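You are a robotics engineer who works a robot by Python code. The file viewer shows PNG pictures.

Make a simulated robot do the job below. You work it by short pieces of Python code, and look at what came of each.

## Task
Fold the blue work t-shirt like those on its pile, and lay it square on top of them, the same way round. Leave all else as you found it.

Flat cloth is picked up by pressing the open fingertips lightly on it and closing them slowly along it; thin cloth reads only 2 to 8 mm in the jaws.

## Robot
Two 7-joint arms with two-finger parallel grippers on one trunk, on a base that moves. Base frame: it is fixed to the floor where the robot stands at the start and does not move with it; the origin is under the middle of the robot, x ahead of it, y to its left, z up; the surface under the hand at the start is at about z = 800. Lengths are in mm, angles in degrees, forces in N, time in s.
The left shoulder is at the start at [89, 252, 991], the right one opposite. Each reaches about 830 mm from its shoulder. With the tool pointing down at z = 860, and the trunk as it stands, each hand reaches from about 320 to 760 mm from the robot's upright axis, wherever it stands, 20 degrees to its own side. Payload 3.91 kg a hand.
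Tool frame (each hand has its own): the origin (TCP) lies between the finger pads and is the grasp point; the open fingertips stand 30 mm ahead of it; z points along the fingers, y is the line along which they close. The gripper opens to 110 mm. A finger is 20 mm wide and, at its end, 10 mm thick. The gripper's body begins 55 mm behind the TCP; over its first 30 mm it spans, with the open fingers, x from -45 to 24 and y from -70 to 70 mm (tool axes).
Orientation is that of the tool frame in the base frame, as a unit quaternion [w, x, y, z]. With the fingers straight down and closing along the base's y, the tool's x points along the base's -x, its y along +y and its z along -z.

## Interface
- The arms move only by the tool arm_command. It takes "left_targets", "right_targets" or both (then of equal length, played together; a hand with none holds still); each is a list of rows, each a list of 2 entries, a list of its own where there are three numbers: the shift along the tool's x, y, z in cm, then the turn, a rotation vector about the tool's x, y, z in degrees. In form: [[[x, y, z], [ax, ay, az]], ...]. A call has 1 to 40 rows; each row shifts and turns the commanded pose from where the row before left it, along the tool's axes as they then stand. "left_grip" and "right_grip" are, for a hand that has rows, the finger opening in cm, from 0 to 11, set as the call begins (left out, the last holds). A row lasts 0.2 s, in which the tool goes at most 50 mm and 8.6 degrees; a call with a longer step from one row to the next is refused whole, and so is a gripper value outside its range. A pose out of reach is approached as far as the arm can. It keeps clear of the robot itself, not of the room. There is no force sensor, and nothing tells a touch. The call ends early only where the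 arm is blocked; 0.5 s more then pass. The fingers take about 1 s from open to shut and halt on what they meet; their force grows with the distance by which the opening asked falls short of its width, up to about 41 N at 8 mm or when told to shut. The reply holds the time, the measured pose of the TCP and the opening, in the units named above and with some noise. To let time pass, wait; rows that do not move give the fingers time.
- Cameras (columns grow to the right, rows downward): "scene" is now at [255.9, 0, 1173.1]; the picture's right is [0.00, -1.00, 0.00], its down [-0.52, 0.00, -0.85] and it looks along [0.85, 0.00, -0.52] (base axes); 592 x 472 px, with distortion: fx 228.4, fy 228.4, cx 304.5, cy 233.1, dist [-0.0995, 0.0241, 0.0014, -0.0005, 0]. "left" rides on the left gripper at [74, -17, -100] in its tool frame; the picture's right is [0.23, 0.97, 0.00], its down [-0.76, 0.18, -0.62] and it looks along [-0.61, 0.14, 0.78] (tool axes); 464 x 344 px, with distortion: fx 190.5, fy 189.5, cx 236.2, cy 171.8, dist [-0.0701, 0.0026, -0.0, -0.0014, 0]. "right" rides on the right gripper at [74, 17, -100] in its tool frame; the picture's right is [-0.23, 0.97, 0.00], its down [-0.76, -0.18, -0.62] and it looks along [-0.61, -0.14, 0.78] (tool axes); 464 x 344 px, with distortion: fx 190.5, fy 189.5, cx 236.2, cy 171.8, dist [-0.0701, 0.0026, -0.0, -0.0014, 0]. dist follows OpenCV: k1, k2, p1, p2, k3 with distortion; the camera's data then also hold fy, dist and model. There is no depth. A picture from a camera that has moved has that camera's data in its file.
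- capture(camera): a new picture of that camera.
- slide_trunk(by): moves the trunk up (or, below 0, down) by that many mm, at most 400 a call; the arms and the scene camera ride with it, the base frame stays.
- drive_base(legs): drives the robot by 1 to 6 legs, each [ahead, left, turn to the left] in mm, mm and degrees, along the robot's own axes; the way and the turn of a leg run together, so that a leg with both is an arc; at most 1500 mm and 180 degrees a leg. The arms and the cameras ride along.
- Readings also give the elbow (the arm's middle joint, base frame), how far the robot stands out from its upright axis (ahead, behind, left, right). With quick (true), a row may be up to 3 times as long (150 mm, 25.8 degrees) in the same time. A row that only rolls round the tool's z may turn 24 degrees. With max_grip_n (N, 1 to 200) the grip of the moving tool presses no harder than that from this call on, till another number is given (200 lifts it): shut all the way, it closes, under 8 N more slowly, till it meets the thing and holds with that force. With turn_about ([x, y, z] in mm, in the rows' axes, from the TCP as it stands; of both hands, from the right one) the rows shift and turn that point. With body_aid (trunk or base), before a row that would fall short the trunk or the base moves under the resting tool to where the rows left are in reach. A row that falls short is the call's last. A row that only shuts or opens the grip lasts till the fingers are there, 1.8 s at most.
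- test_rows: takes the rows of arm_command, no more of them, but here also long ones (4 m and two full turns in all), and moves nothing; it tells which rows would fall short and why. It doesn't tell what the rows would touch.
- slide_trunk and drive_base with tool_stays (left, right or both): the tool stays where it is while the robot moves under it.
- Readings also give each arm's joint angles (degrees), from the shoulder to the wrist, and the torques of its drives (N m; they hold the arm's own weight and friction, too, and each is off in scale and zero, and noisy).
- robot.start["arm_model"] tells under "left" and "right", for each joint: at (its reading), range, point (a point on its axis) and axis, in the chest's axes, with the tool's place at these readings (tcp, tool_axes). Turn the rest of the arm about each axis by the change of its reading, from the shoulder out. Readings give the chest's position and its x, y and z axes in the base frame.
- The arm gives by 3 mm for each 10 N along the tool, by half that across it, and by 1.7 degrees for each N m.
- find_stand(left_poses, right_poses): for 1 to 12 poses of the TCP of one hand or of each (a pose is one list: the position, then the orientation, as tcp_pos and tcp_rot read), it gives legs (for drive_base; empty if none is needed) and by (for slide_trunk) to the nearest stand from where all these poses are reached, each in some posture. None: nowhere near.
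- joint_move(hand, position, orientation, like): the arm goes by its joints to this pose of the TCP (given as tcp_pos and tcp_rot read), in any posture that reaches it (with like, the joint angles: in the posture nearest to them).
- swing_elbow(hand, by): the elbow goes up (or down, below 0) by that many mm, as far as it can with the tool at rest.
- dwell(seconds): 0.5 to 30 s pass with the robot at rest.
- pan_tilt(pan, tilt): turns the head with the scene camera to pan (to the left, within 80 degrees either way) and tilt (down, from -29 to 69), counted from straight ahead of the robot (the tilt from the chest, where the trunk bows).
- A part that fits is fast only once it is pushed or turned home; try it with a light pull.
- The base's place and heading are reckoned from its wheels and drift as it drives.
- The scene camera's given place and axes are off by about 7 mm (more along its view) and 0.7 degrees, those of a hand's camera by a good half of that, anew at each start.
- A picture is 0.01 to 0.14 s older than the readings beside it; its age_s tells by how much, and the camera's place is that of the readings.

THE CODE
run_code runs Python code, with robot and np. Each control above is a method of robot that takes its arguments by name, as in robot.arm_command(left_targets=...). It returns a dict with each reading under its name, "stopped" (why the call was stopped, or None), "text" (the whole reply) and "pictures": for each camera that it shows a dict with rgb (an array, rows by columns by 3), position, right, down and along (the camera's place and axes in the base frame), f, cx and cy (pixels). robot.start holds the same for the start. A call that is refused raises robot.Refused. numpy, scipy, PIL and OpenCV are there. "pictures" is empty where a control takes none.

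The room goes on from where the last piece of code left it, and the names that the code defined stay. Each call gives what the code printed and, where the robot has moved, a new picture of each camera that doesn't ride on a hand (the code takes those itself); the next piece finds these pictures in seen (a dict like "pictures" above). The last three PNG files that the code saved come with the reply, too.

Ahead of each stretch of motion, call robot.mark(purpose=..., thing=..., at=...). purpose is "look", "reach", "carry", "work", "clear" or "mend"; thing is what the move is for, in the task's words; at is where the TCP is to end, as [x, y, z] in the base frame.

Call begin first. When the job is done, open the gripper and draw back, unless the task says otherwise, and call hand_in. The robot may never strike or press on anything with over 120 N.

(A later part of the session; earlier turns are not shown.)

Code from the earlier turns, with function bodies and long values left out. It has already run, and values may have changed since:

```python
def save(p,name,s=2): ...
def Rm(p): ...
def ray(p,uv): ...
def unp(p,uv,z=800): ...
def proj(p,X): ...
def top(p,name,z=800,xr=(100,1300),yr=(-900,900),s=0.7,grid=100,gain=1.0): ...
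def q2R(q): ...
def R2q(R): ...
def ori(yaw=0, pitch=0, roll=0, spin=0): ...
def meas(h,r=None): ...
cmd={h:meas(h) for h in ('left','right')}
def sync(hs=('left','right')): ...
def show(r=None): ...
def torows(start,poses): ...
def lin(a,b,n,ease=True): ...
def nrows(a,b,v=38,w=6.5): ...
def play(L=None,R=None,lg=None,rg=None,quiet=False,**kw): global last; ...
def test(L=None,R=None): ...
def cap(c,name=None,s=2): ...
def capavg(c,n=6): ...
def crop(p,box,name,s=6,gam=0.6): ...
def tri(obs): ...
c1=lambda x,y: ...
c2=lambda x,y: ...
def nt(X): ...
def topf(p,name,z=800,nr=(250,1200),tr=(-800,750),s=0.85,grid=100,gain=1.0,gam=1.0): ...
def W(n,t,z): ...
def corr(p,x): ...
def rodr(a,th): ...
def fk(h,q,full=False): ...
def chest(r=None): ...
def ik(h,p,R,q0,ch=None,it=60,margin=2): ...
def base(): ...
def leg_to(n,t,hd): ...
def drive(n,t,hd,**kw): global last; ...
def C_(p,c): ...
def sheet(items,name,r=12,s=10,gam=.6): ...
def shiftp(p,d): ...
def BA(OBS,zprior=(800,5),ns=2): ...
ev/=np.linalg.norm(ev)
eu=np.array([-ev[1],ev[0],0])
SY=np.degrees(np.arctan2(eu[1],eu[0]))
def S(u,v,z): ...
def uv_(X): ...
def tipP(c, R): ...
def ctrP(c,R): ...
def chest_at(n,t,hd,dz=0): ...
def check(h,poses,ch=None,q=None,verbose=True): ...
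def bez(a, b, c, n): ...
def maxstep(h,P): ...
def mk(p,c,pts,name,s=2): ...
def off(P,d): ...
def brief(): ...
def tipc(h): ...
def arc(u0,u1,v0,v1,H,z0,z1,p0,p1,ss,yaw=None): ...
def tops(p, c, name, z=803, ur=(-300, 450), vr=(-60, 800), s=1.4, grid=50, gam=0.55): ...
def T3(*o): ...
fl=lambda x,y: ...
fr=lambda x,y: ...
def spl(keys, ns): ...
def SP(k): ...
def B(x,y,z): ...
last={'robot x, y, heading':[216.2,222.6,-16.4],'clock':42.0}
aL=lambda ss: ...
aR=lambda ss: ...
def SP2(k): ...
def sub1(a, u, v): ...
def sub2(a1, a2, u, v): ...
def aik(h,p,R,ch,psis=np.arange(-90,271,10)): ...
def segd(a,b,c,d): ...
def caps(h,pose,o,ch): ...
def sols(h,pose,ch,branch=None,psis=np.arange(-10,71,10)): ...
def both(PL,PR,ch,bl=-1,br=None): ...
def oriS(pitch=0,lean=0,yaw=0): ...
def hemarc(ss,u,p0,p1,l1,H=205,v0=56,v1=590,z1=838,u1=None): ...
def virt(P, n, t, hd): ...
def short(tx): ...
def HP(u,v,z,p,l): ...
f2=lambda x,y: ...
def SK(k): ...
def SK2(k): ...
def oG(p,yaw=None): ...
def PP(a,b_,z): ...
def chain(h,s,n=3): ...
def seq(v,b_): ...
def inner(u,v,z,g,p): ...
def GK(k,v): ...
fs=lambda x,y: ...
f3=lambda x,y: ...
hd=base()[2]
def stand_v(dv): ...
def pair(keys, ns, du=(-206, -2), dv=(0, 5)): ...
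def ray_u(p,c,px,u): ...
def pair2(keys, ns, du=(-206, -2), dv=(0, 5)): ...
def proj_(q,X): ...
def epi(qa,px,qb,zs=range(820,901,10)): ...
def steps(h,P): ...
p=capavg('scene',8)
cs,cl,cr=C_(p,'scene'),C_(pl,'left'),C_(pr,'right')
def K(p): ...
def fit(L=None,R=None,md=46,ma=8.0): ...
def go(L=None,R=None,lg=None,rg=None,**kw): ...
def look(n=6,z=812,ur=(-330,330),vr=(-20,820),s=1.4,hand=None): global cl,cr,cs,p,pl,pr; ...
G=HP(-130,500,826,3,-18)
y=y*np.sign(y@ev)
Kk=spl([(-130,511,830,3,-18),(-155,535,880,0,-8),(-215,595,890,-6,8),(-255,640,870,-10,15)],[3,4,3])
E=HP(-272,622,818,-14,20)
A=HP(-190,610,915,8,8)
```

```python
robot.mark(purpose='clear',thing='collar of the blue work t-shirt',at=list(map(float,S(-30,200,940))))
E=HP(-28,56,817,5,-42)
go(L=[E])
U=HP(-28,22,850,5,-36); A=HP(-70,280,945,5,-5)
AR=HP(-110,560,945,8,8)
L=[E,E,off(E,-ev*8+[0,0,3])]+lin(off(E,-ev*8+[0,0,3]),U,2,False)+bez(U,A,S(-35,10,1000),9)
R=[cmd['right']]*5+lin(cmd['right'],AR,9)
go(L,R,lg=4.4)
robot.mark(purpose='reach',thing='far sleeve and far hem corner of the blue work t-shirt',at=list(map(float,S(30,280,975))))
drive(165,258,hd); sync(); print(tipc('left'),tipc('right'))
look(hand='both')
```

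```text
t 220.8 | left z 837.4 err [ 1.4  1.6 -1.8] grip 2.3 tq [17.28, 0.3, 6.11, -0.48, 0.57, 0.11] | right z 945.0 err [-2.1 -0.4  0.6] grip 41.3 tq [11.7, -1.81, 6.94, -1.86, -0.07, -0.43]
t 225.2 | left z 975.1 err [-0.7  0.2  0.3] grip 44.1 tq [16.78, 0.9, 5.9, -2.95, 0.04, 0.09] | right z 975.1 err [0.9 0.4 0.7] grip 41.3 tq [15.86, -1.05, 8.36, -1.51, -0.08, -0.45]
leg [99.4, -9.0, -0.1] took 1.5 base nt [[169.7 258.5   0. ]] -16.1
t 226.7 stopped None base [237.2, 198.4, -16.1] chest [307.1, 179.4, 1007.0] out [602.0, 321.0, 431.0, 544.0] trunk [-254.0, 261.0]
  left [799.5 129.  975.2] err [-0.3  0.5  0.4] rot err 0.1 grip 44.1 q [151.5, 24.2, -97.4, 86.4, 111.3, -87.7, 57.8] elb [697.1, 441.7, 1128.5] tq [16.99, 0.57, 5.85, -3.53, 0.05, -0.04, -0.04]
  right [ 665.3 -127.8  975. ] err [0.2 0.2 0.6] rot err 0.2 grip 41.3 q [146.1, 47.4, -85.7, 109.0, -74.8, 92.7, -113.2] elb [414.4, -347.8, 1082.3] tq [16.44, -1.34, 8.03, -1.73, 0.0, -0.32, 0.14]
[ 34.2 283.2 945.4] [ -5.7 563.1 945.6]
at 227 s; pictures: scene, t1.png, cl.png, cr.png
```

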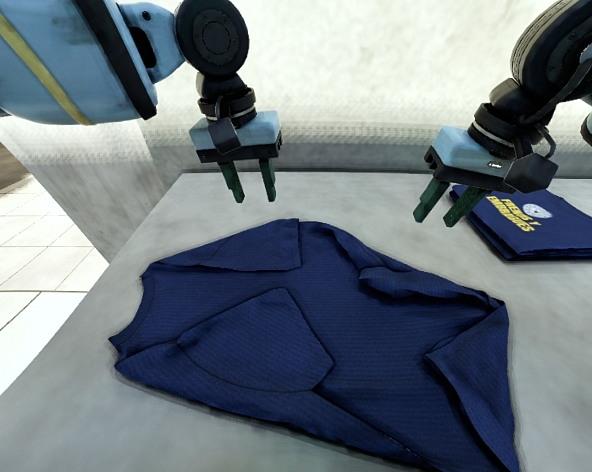

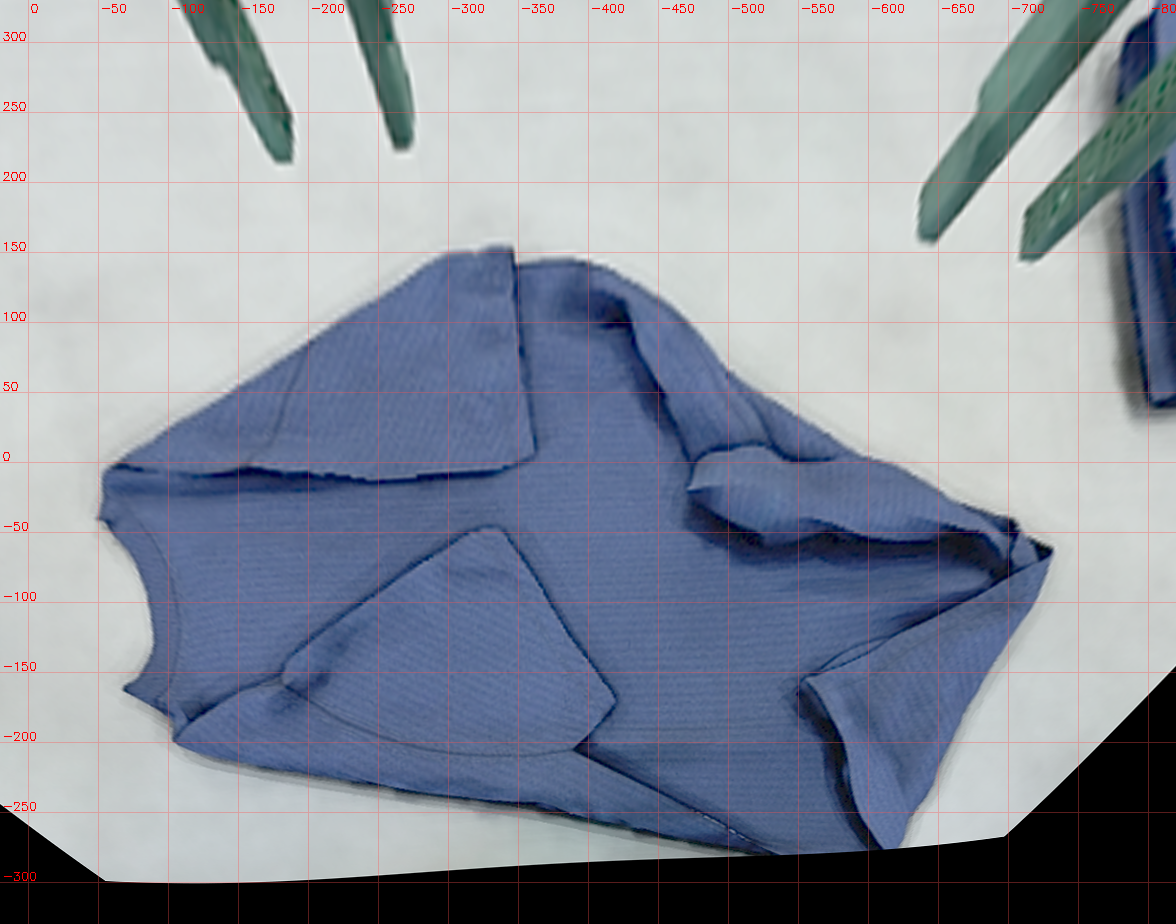

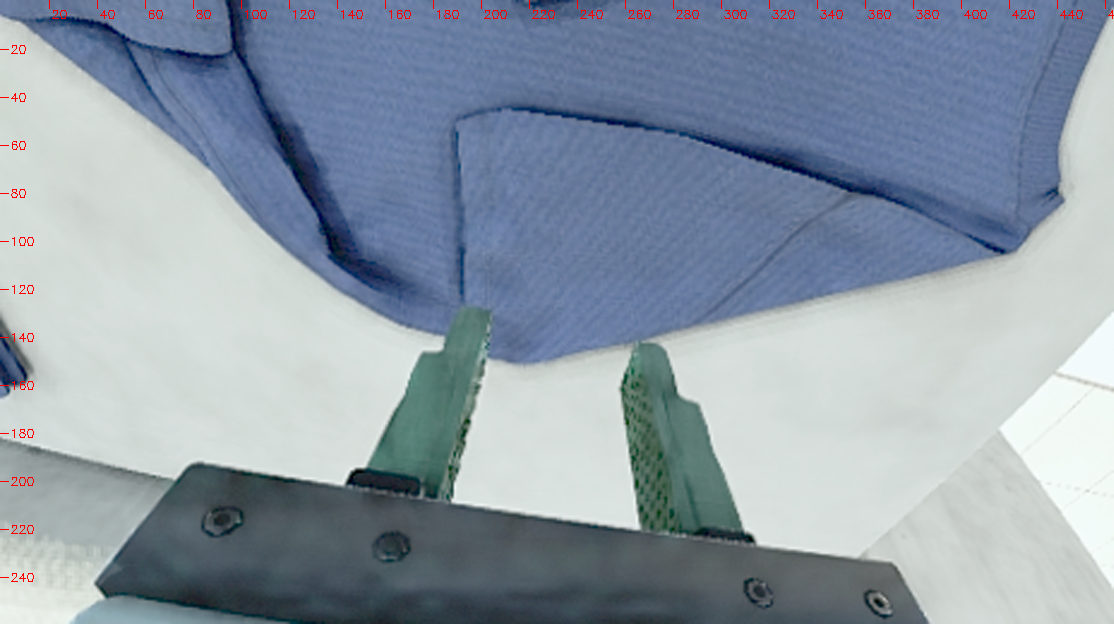

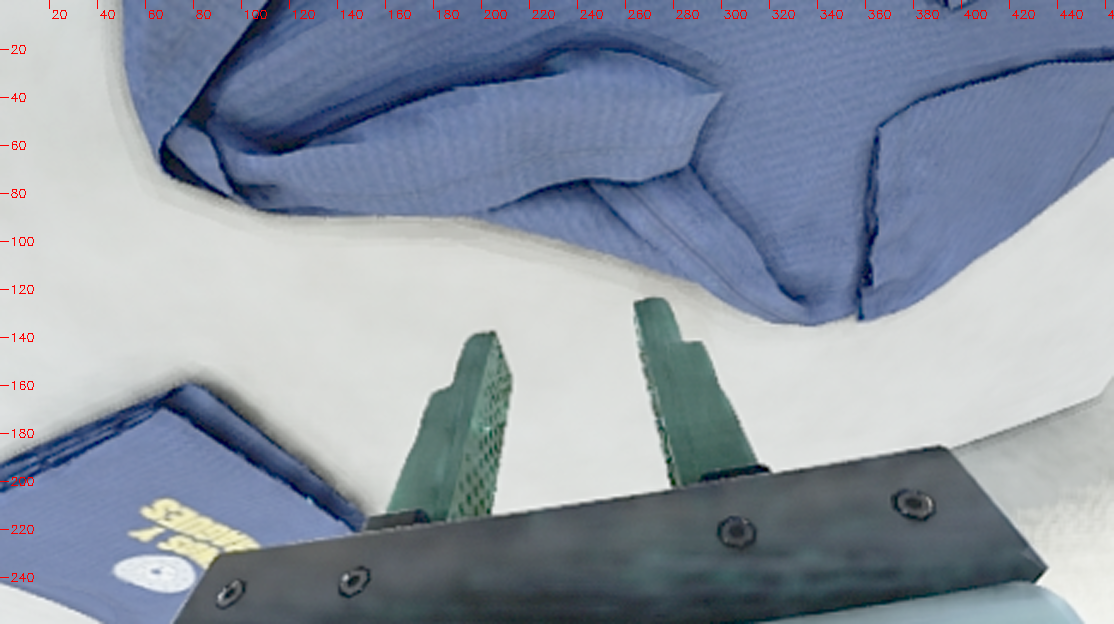

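```python
pr=capavg('right',8); cr=C_(pr,'right'); crop(pr,(180,0,340,140),'c2.png',6.5,.42); crop(p,(280,205,440,320),'c1.png',6.5,.42)
print('tip',T3((cs,(359,279)),(cr,(299,38))))
print('corner',T3((cs,(362,269)),(cr,(288,68))))
print('far edge',T3((cs,(385,267)),(cr,(262,76))))
print('near edge',T3((cs,(378,291)),(cr,(262,21))))
print('cuff',T3((cs,(301,266)),(cr,(365,52)),(cl,(189.5,51))))
print('cuff low',T3((cs,(298.5,219)),(cr,(357,133))))
```

```text
tip (array([-35.4, 467.3, 831.3]), [0.1, 0.1])
corner (array([ -3. , 478.1, 821. ]), [0.8, 0.8])
far edge (array([ -8.7, 516.2, 837.1]), [1.9, 1.9])
near edge (array([-55.8, 501.9, 822. ]), [3.4, 3.4])
cuff (array([  6.3, 362.8, 810. ]), [0.6, 1.4, 1.2])
cuff low (array([142.5, 347.9, 817.4]), [1.2, 1.2])
at 227 s; pictures: c2.png, c1.png
```

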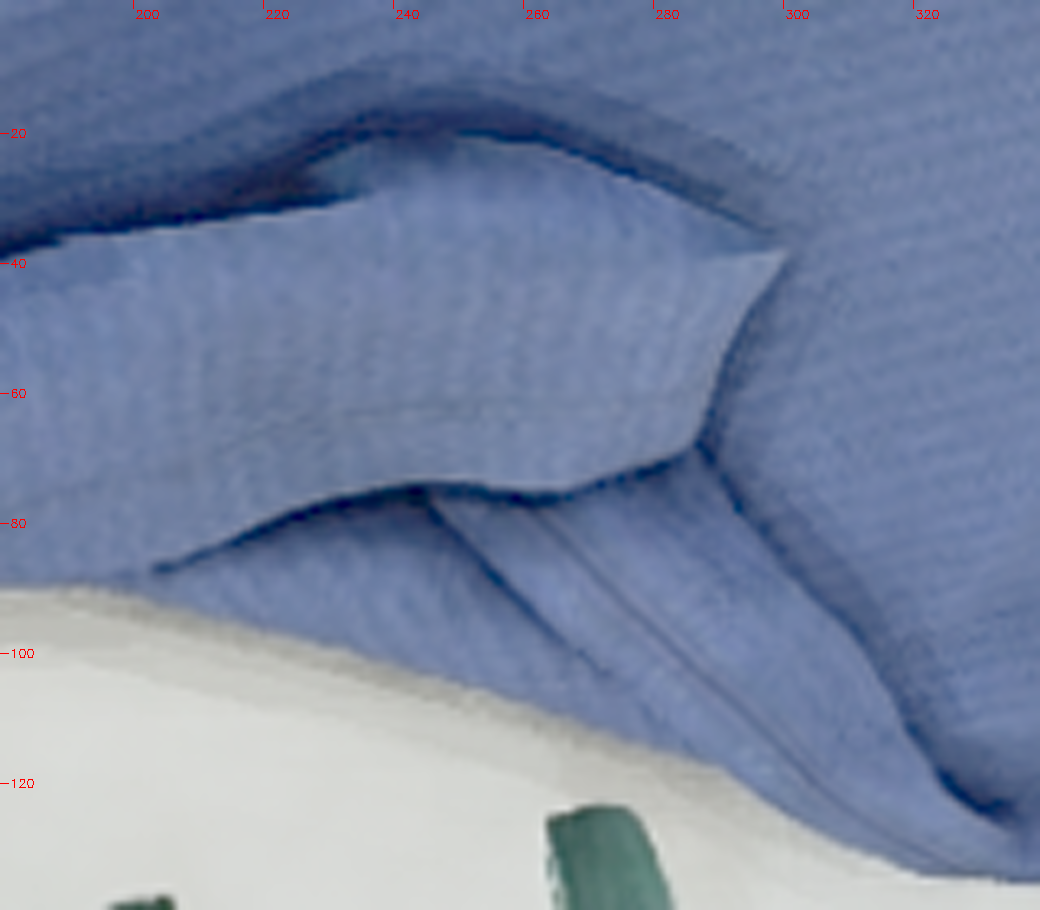

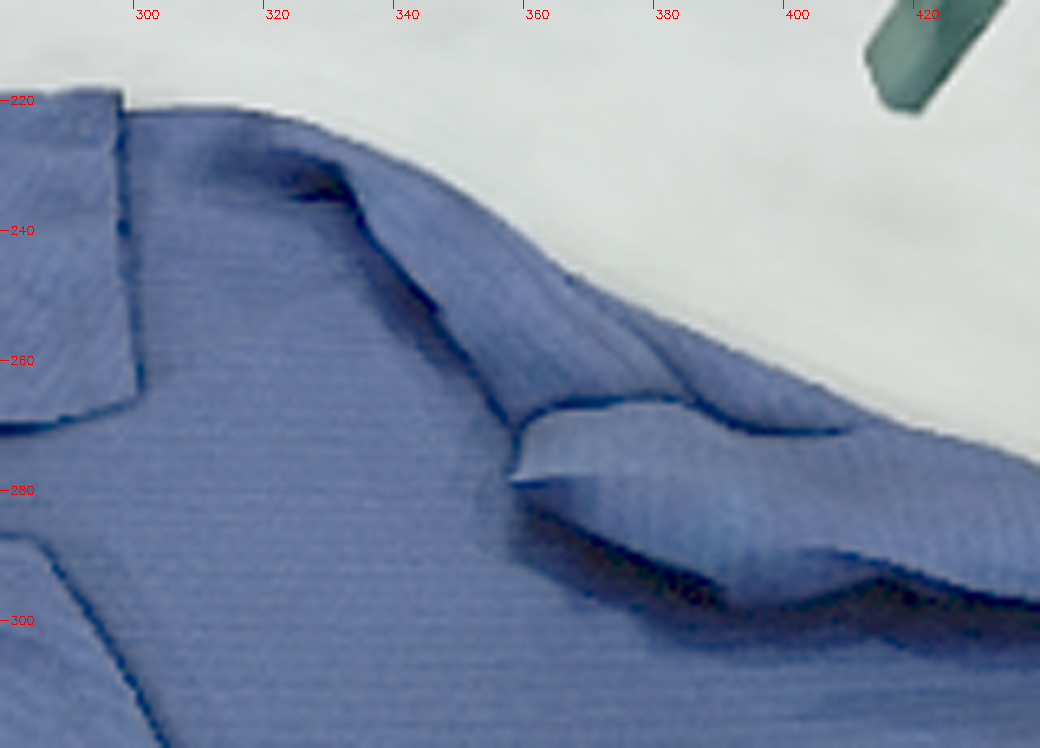

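```python
G=HP(24,354,806,3,3); H=off(G,[0,0,22])
robot.mark(purpose='reach',thing='far sleeve of the blue work t-shirt',at=list(map(float,G[0])))
go(L=bez(cmd['left'],H,S(24,354,905),5)+lin(H,G,2),R=lin(cmd['right'],HP(-20,590,920,8,14),7)); print(tipc('left'))
go([off(G,-ev*8),off(G,-ev*16),off(G,-ev*20),off(G,-ev*21),off(G,-ev*21)],lg=0); print(tipc('left'))
pl=capavg('left',3); crop(pl,(100,0,400,230),'c2.png',3,.42)
```

```text
t 228.6 | left z 837.1 err [-1.9 -0.8  1.2] grip 44.1 tq [18.03, 2.72, 5.73, -2.28, -0.11, -0.02] | right z 948.2 err [ 0.4 -0.3 -0.6] grip 41.3 tq [14.92, -1.7, 8.1, -0.91, 0.1, -0.38]
[ 22.6 355.5 807.2]
t 229.8 | left z 836.2 err [-0.4 -0.1  0.3] grip 2.3 tq [17.8, 0.91, 5.95, -2.92, 0.08, -0.17] | right z 948.3 err [-1.1  0.4 -0.5] grip 41.3 tq [15.22, -1.68, 7.93, -1.46, 0.05, -0.4]
[ 23.7 333.3 806.3]
at 230 s; pictures: scene, c2.png
```

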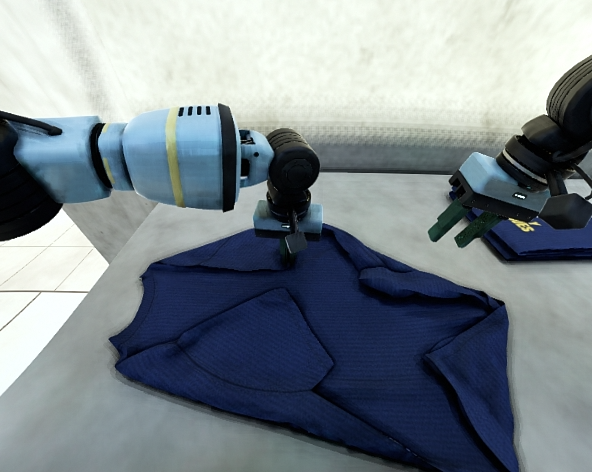

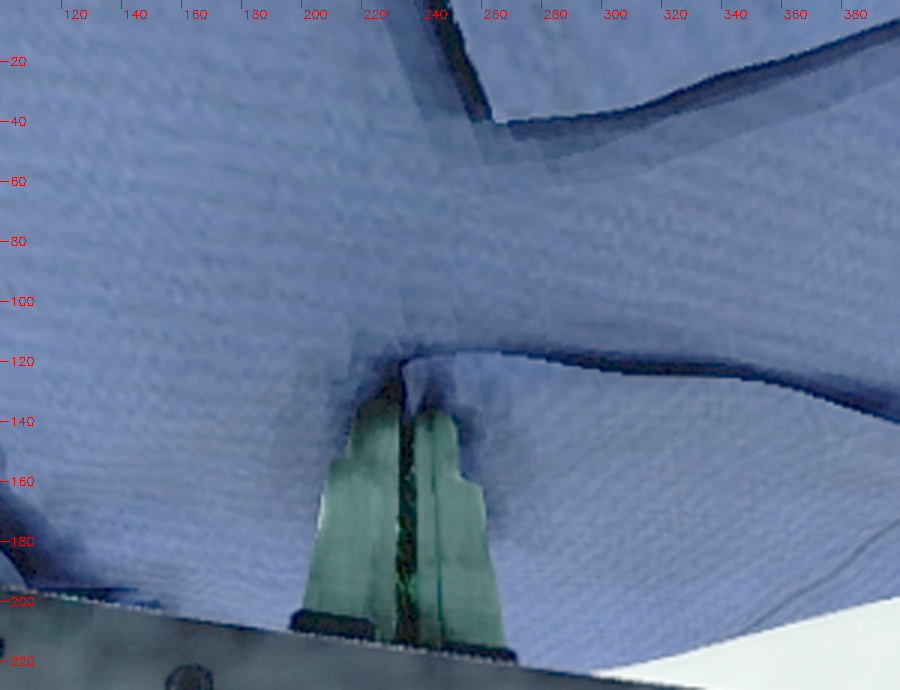

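```python
def HS(u,v,z,p,l,s=0): return ctrP(S(u,v,z),ori(SY,p,l,s))
KL=spl([(24,333,806,3,3,0),(55,315,870,8,3,10),(140,268,915,18,2,28),(222,218,880,28,0,45),(260,196,826,34,0,52)],[3,4,4,4])
L=[HS(*k) for k in KL]
G=HP(-20,483,818,4,-12); H=off(G,[0,0,35])
R=[cmd['right']]*2+bez(cmd['right'],H,S(-20,480,950),6)+lin(H,G,2)
KR=spl([(-20,492,820,4,-12,0),(5,520,885,8,-6,0),(95,595,915,18,4,0),(170,660,880,27,12,0),(205,690,835,32,16,0)],[3,4,4,4])
R2=[HS(*k) for k in KR]
print(test(L[:10]+L[10:]+[L[-1]]*10,R+R2)[:300])
robot.mark(purpose='mend',thing='far sleeve and far hem corner of the blue work t-shirt',at=list(map(float,L[-1][0])))
if go(L[:10],R):
    go(R=[off(G,ev*4),off(G,ev*8),off(G,ev*9),off(G,ev*9),off(G,ev*9)],rg=0); print(tipc('right'))
look(hand='right')
```

```text
every row is in reach
t 232.3 | left z 919.4 err [ 1.4 -1.7  1. ] grip 1.9 tq [21.1, 0.15, 5.18, -3.23, -0.36, 0.32] | right z 847.5 err [ 1.7 -2.5  0.2] grip 41.3 tq [18.09, 0.32, 8.75, -0.9, -0.04, -0.03]
t 233.9 | left z 919.5 err [ 1.  -1.9  1.1] grip 1.9 tq [20.6, 0.54, 5.27, -3.09, -0.29, 0.22] | right z 846.7 err [-0.1 -1.3 -0.6] grip 3.0 tq [18.85, 0.4, 8.4, -0.75, 0.07, 0.09]
[-19.5 493.2 817.4]
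at 234 s; pictures: scene, t1.png, cr.png
```

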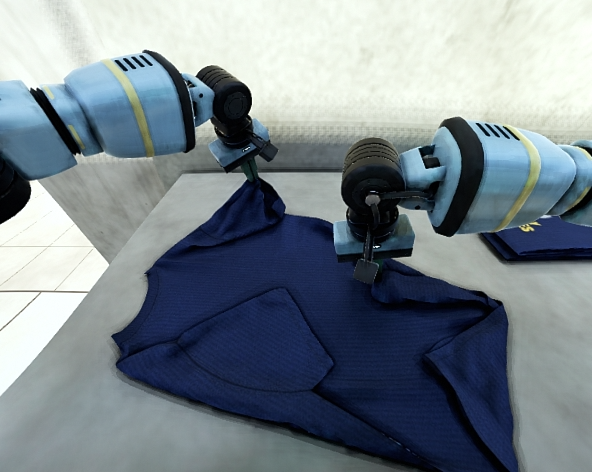

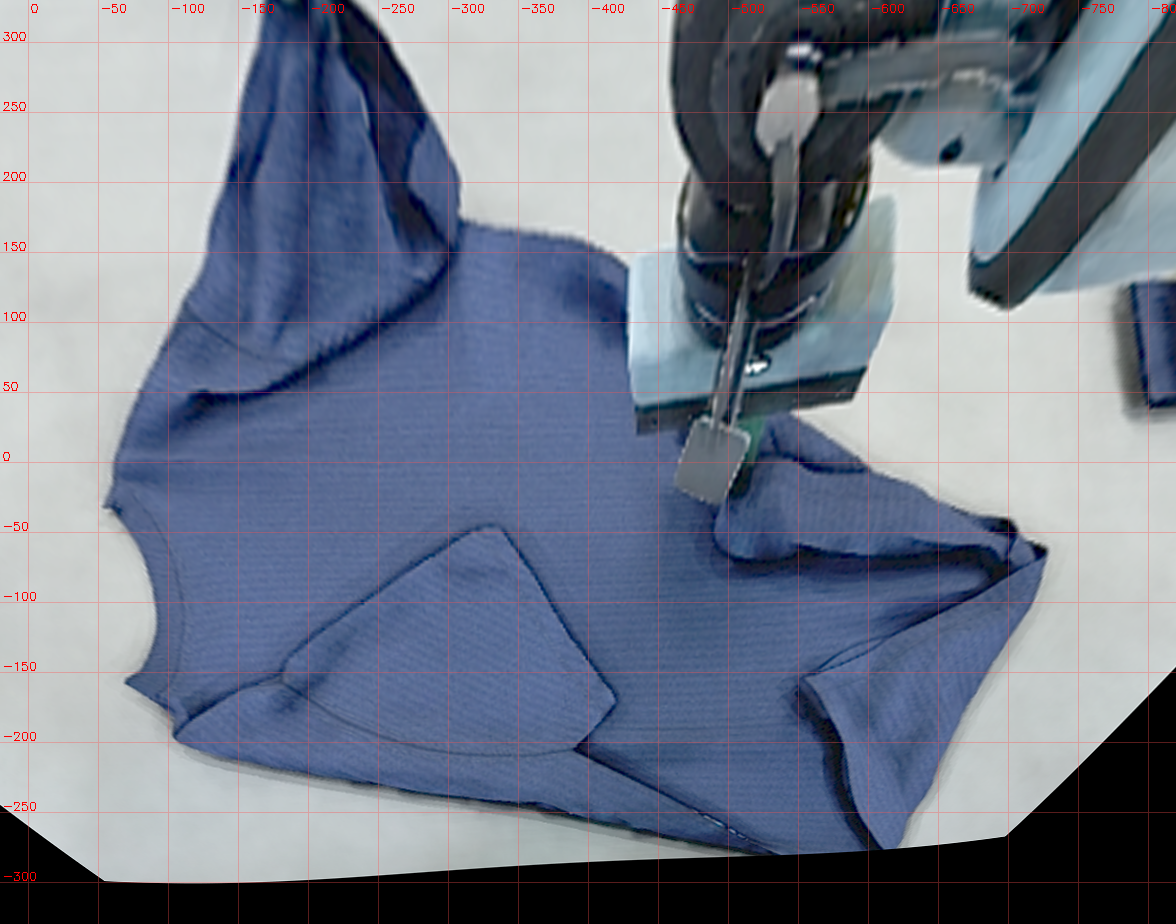

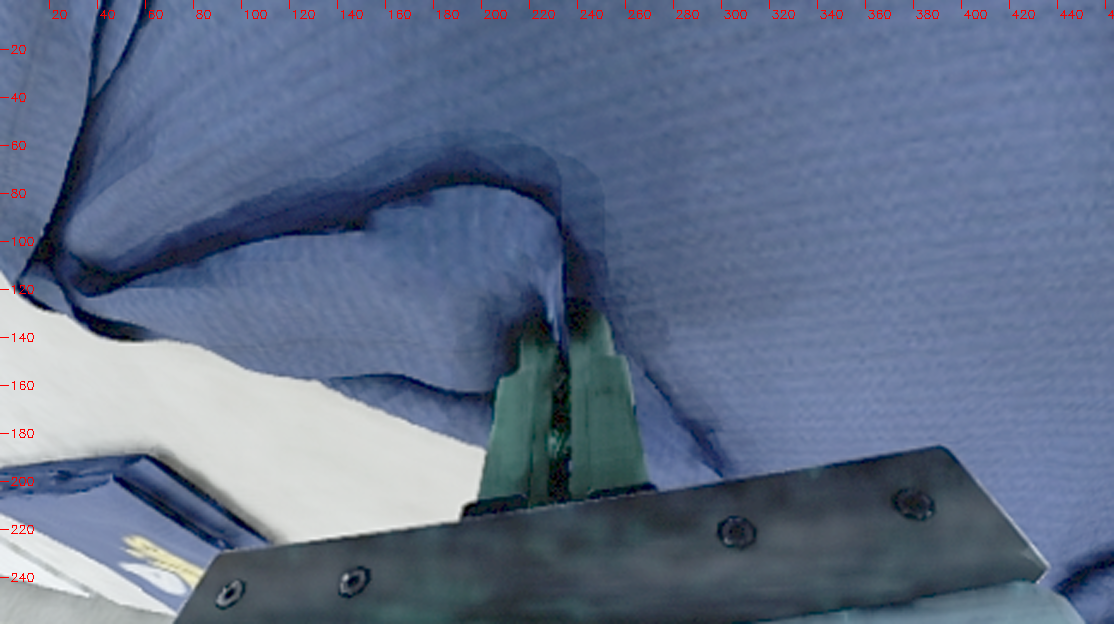

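```python
KR=spl([(-20,492,818,4,-12,0),(5,515,880,6,-6,-10),(100,585,910,14,2,-32),(172,655,875,22,6,-52),(205,682,832,26,8,-62)],[3,4,4,3])
R2=[HS(*k) for k in KR]
L2=lin(cmd['left'],L[11],6,False)+lin(L[11],L[-1],8,False)
go(L2,R2); look(ur=(-300,360),hand='both')
```

```text
t 237.2 | left z 850.7 err [ 0.4 -0.6 -0.2] grip 1.9 tq [21.53, 0.3, 4.69, -2.84, -0.45, 0.25] | right z 858.5 err [ 2.3 -1.6 -0.2] grip 3.0 tq [20.52, 0.6, 8.26, -0.42, -0.28, -0.5]
at 237 s; pictures: scene, t1.png, cl.png, cr.png
```

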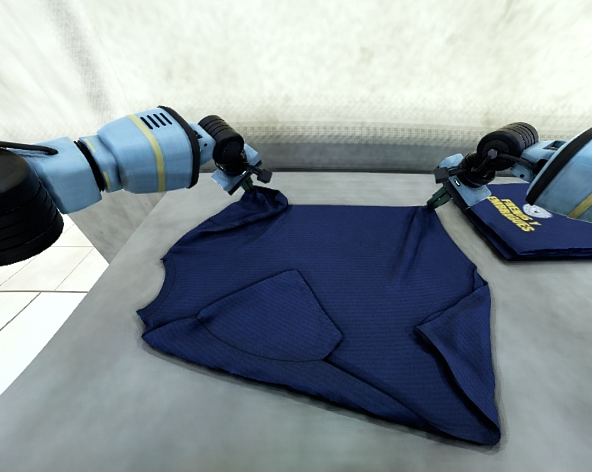

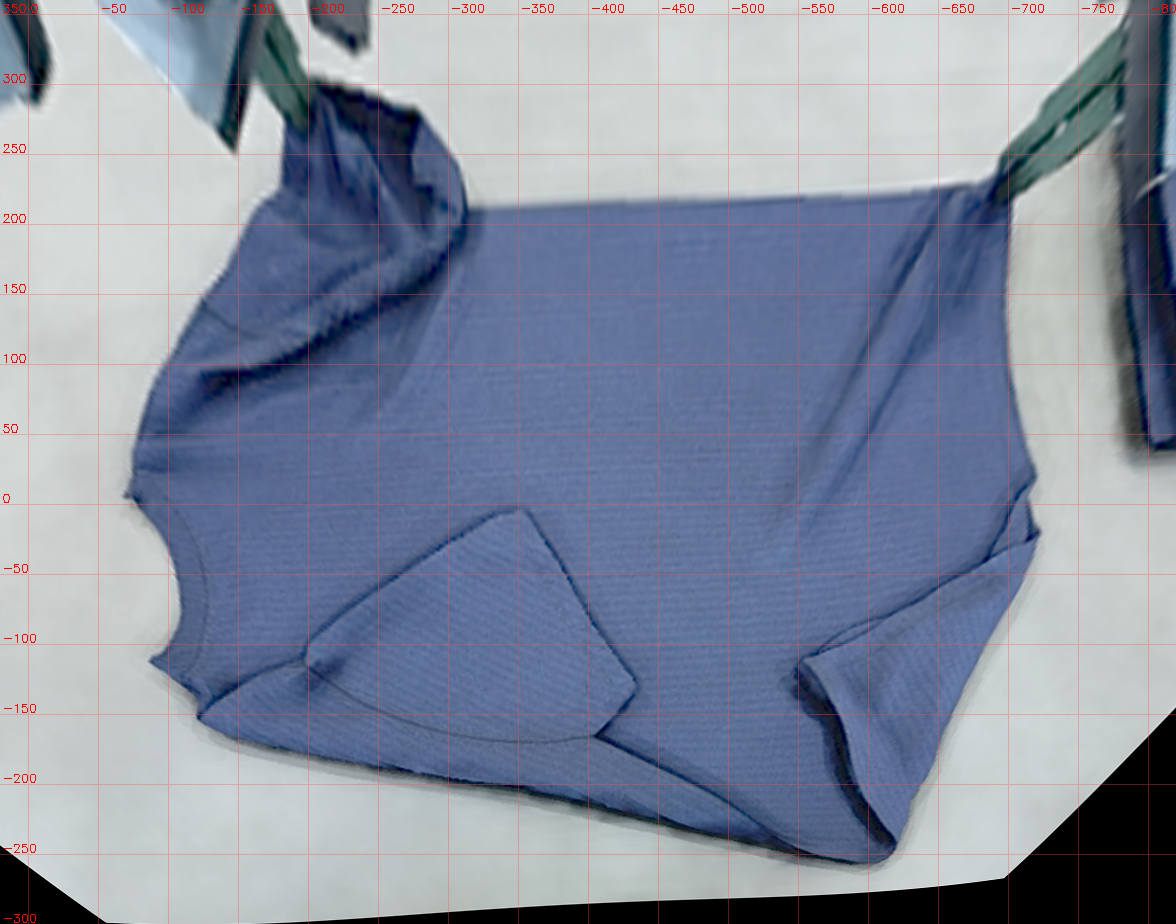

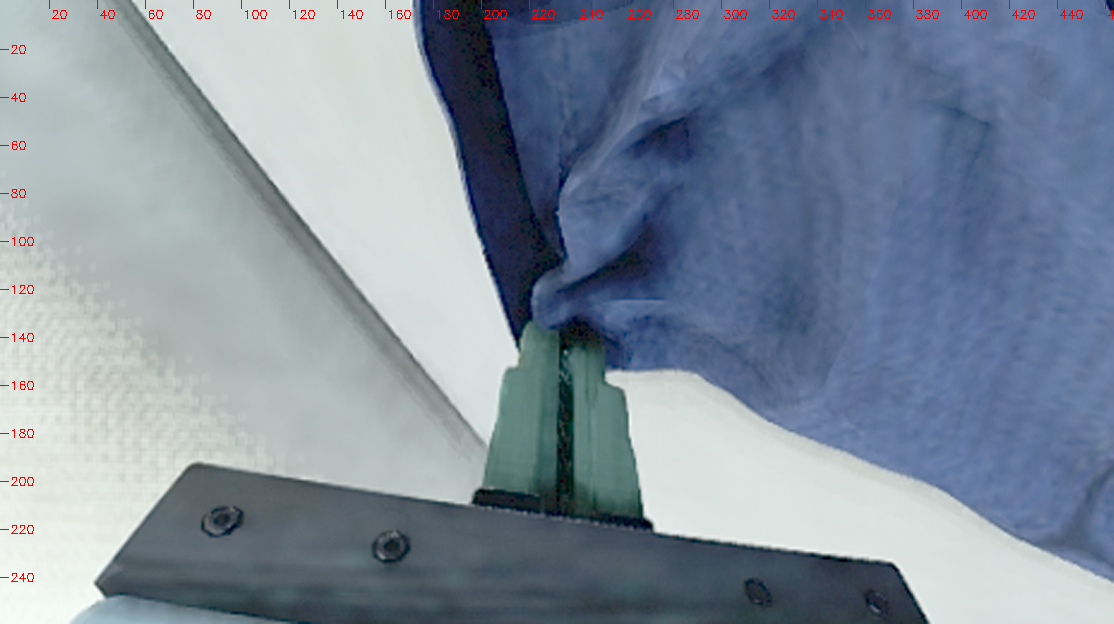

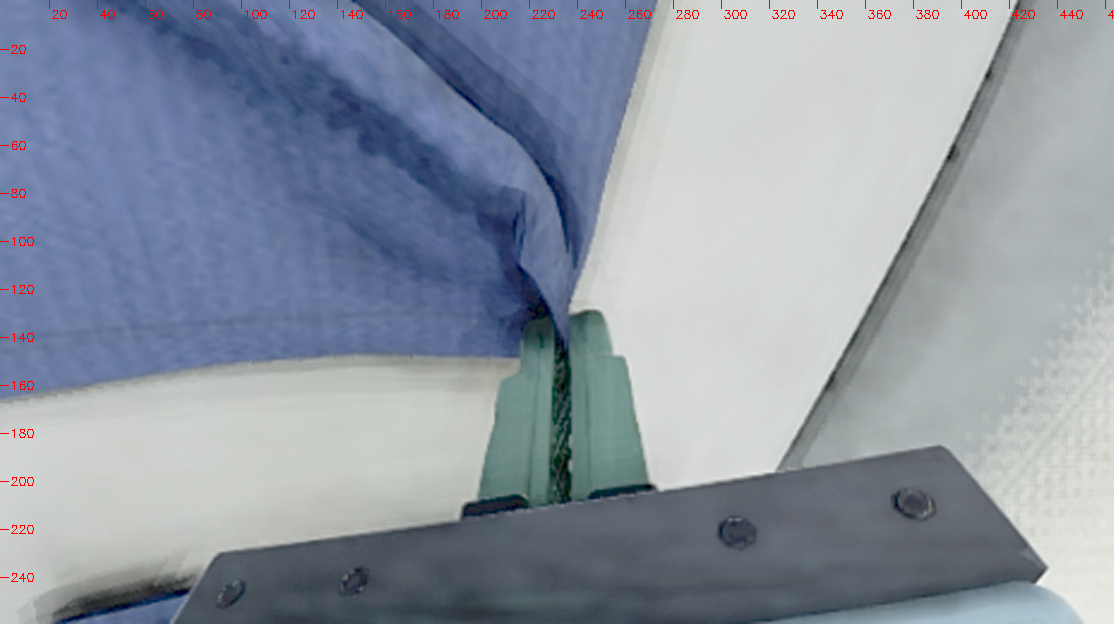

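```python
EL=HS(308,212,820,40,0,52); ER=HS(208,684,816,26,8,-62)
go(lin(cmd['left'],EL,4),lin(cmd['right'],ER,4))
robot.mark(purpose='clear',thing='far side of the blue work t-shirt',at=list(map(float,S(60,280,980))))
UL=HS(325,215,880,36,0,48); UR=HS(222,690,880,24,6,-56)
AL=HP(40,270,950,6,-4); AR=HP(-50,600,950,6,6)
L=[EL,EL,off(EL,eu*8+[0,0,6])]+lin(off(EL,eu*8+[0,0,6]),UL,2,False)+bez(UL,AL,S(290,230,1010),10)
R=[ER,ER,off(ER,eu*8+[0,0,6])]+lin(off(ER,eu*8+[0,0,6]),UR,2,False)+bez(UR,AR,S(190,670,1010),10)
go(L,R,4.4,4.4); look(ur=(-300,380),hand='both')
```

```text
t 238.5 | left z 843.7 err [-1.1 -0.3  0.7] grip 1.9 tq [22.17, 1.69, 4.15, -3.21, -0.51, 0.46] | right z 842.4 err [ 2.6  2.  -0.3] grip 3.0 tq [19.98, 0.99, 7.87, -0.11, -0.19, -0.65]
NOT MOVED: left hand would fall short: row 5, 6, 7 (row 5: the arm is stretched; short by 15.0 mm and 2.0 degrees; another posture of the arm reaches the last pose; with body_aid the robot looks for a place from which the rows are in reach)
at 238 s; pictures: scene, t1.png, cl.png, cr.png
```

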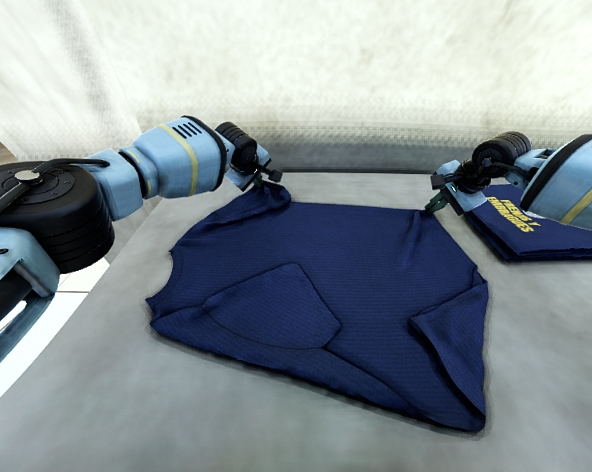

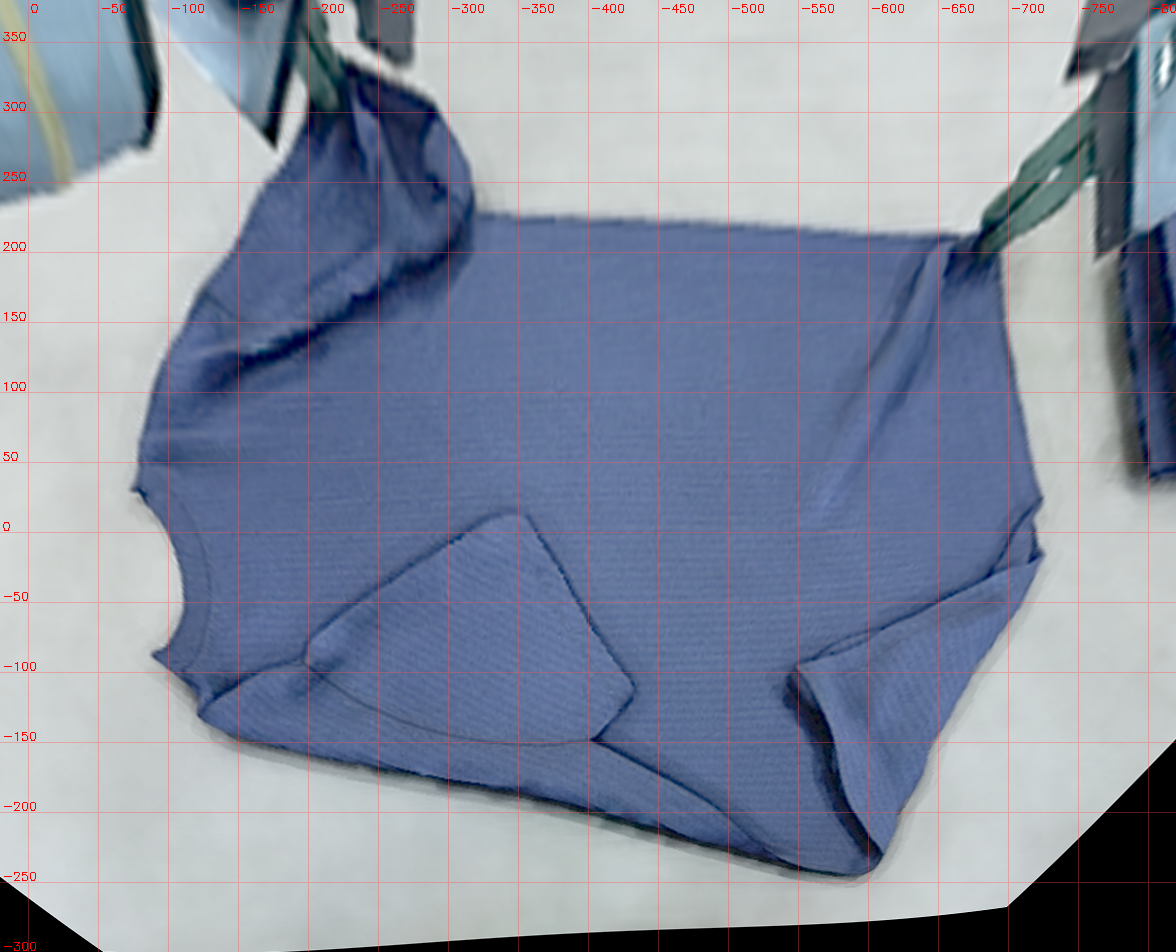

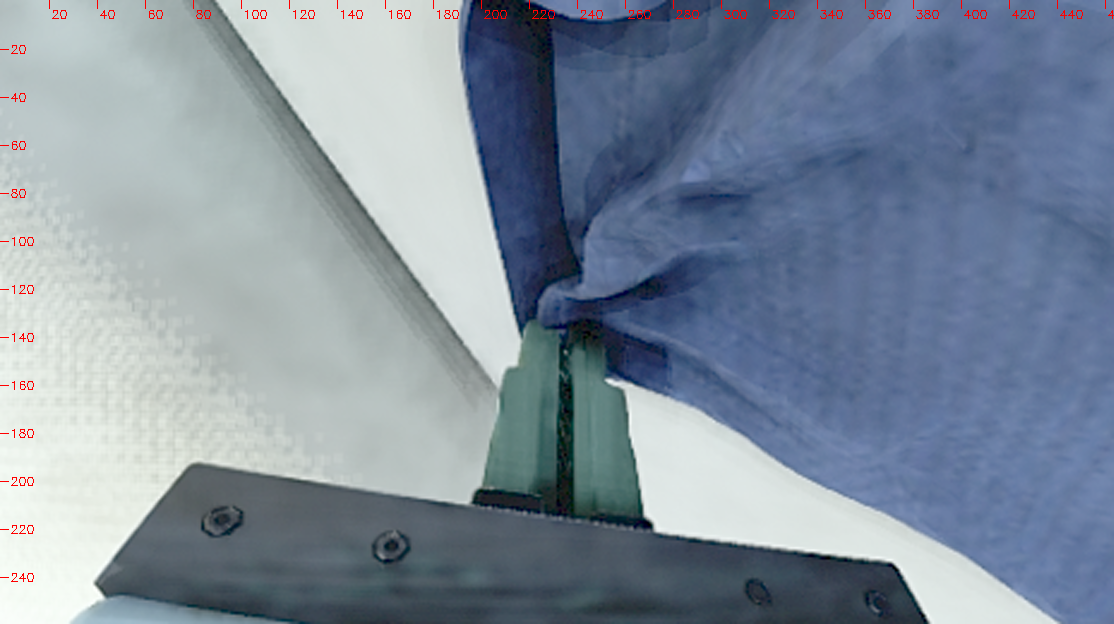

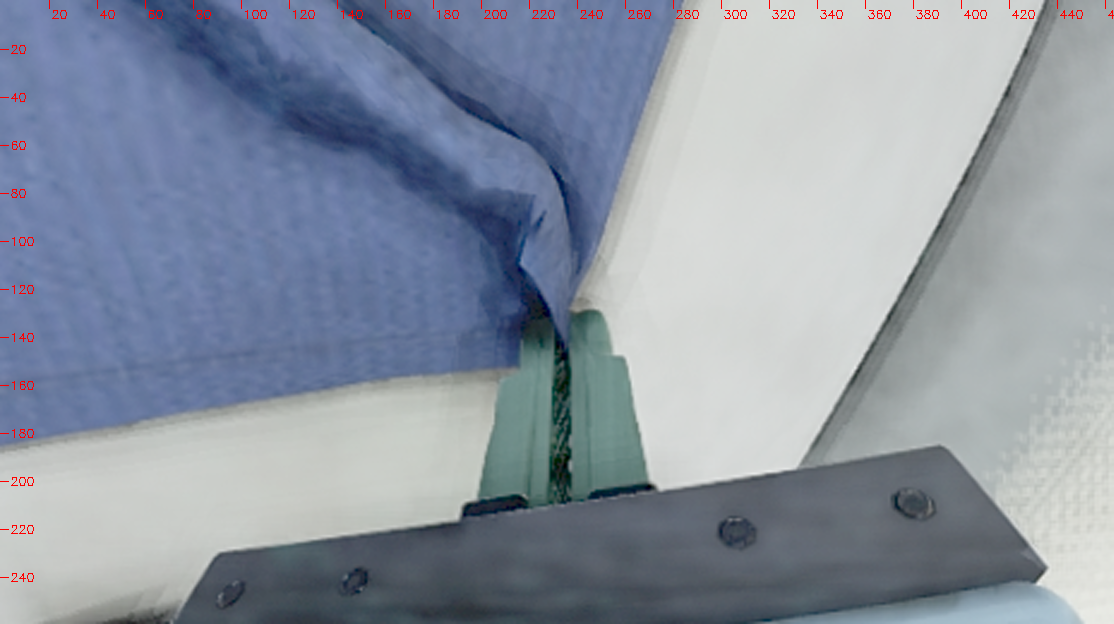

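```python
UL=HS(312,214,872,44,0,48)
L=[EL,EL,off(EL,eu*3+[0,0,8])]+lin(off(EL,eu*3+[0,0,8]),UL,2,False)+bez(UL,AL,S(240,230,990),10)
go(L,R,4.4,4.4); look(ur=(-300,380),hand='both')
```

```text
t 242.8 | left z 980.6 err [ 0.7 -0.9  0.8] grip 44.3 tq [17.0, -0.29, 6.03, -3.58, 0.04, -0.05] | right z 979.3 err [ 1.   1.5 -0.4] grip 44.4 tq [14.16, -2.65, 7.91, -2.26, 0.11, -0.26]
at 243 s; pictures: scene, t1.png, cl.png, cr.png
```

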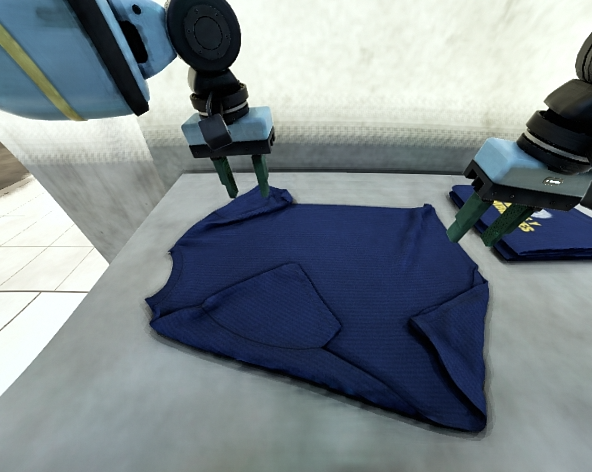

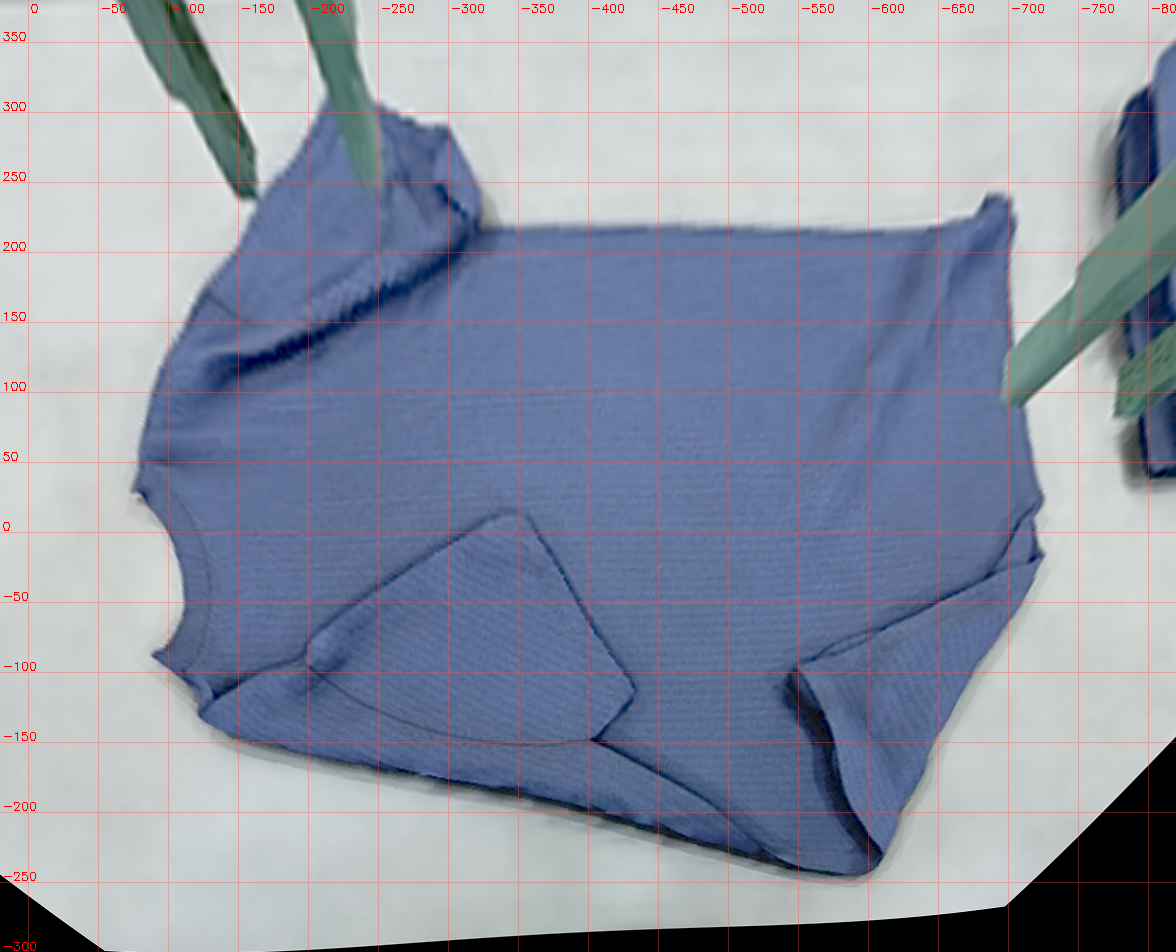

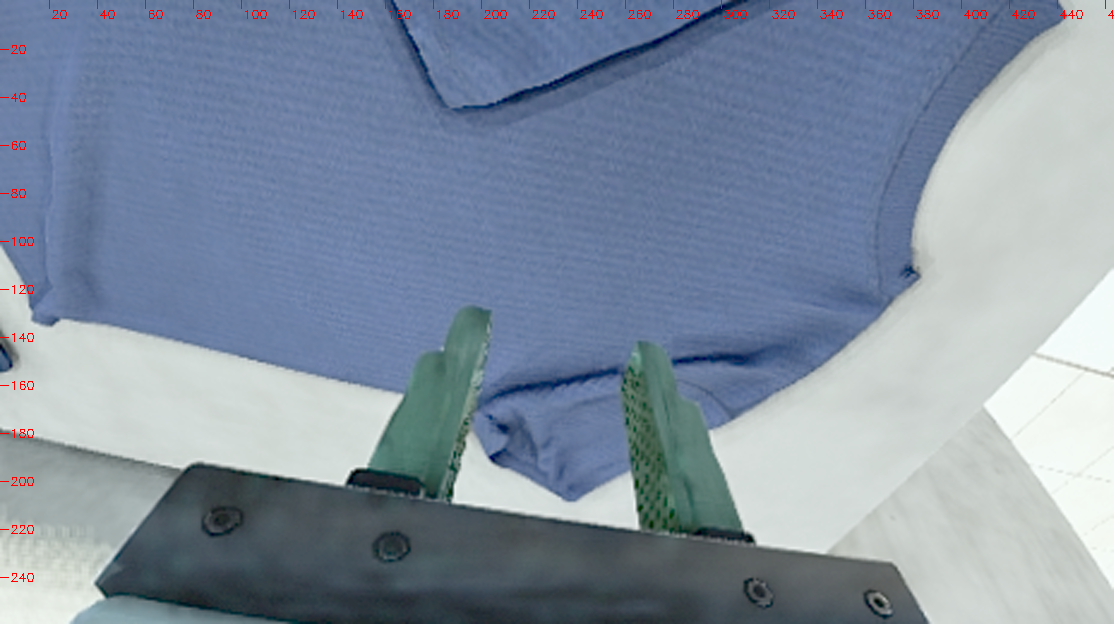

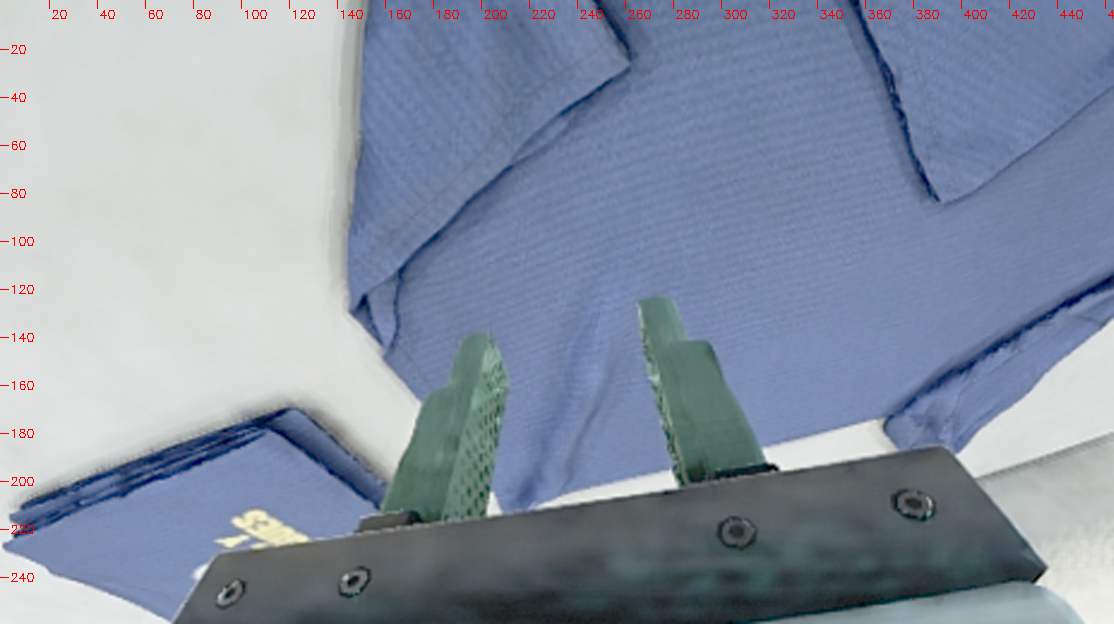

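```python
p=capavg('scene',10); cs=C_(p,'scene')
crop(p,(130,170,330,370),'c1.png',5,.42); crop(p,(380,180,580,440),'c2.png',4,.42)
for nm,px,z in [('far collar',(168,252),806),('near collar',(145,299),806),('hem c',(489,283),810),('far hem',(433,207),812),('armpit',(295,203),803),('near sh',(149,323),815),('pile near',(505,261),802),('pile far',(449,192),802)]:
    print(nm,uv_(unp(cs,[px],z))[0])
print(T3((cs,(168,252)),(cl,(378,113))), T3((cs,(145,299)),(cl,(441,8))))
print(T3((cs,(489,283)),(cr,(146,130))), T3((cs,(411,318)),(cr,(262,28))),T3((cs,(297,262)),(cr,(391,83)),(cl,(186,44))))
print(p['position'],chest()[0])
```

```text
far collar [ 31.6  70.3 806. ]
near collar [-84.9  84.  806. ]
hem c [-20.  728.5 810. ]
far hem [225.8 704.6 812. ]
armpit [232.6 331.2 803. ]
near sh [-132.2  123.4  815. ]
pile near [ 46.4 807.7 802. ]
pile far [326.  797.8 802. ]
(array([ 29.5,  76.1, 807.2]), [3.6, 3.6]) (array([-96.9, 103.2, 827.3]), [0.9, 0.9])
(array([-12.9, 731.8, 805.3]), [3.6, 3.6]) (array([-99.8, 544.5, 821.8]), [1.9, 1.9]) (array([  9.1, 353.5, 816.7]), [1.9, 1.3, 1.0])
[ 475.1  130.6 1160.4] [ 307.4  178.3 1007. ]
at 243 s; pictures: c1.png, c2.png
```

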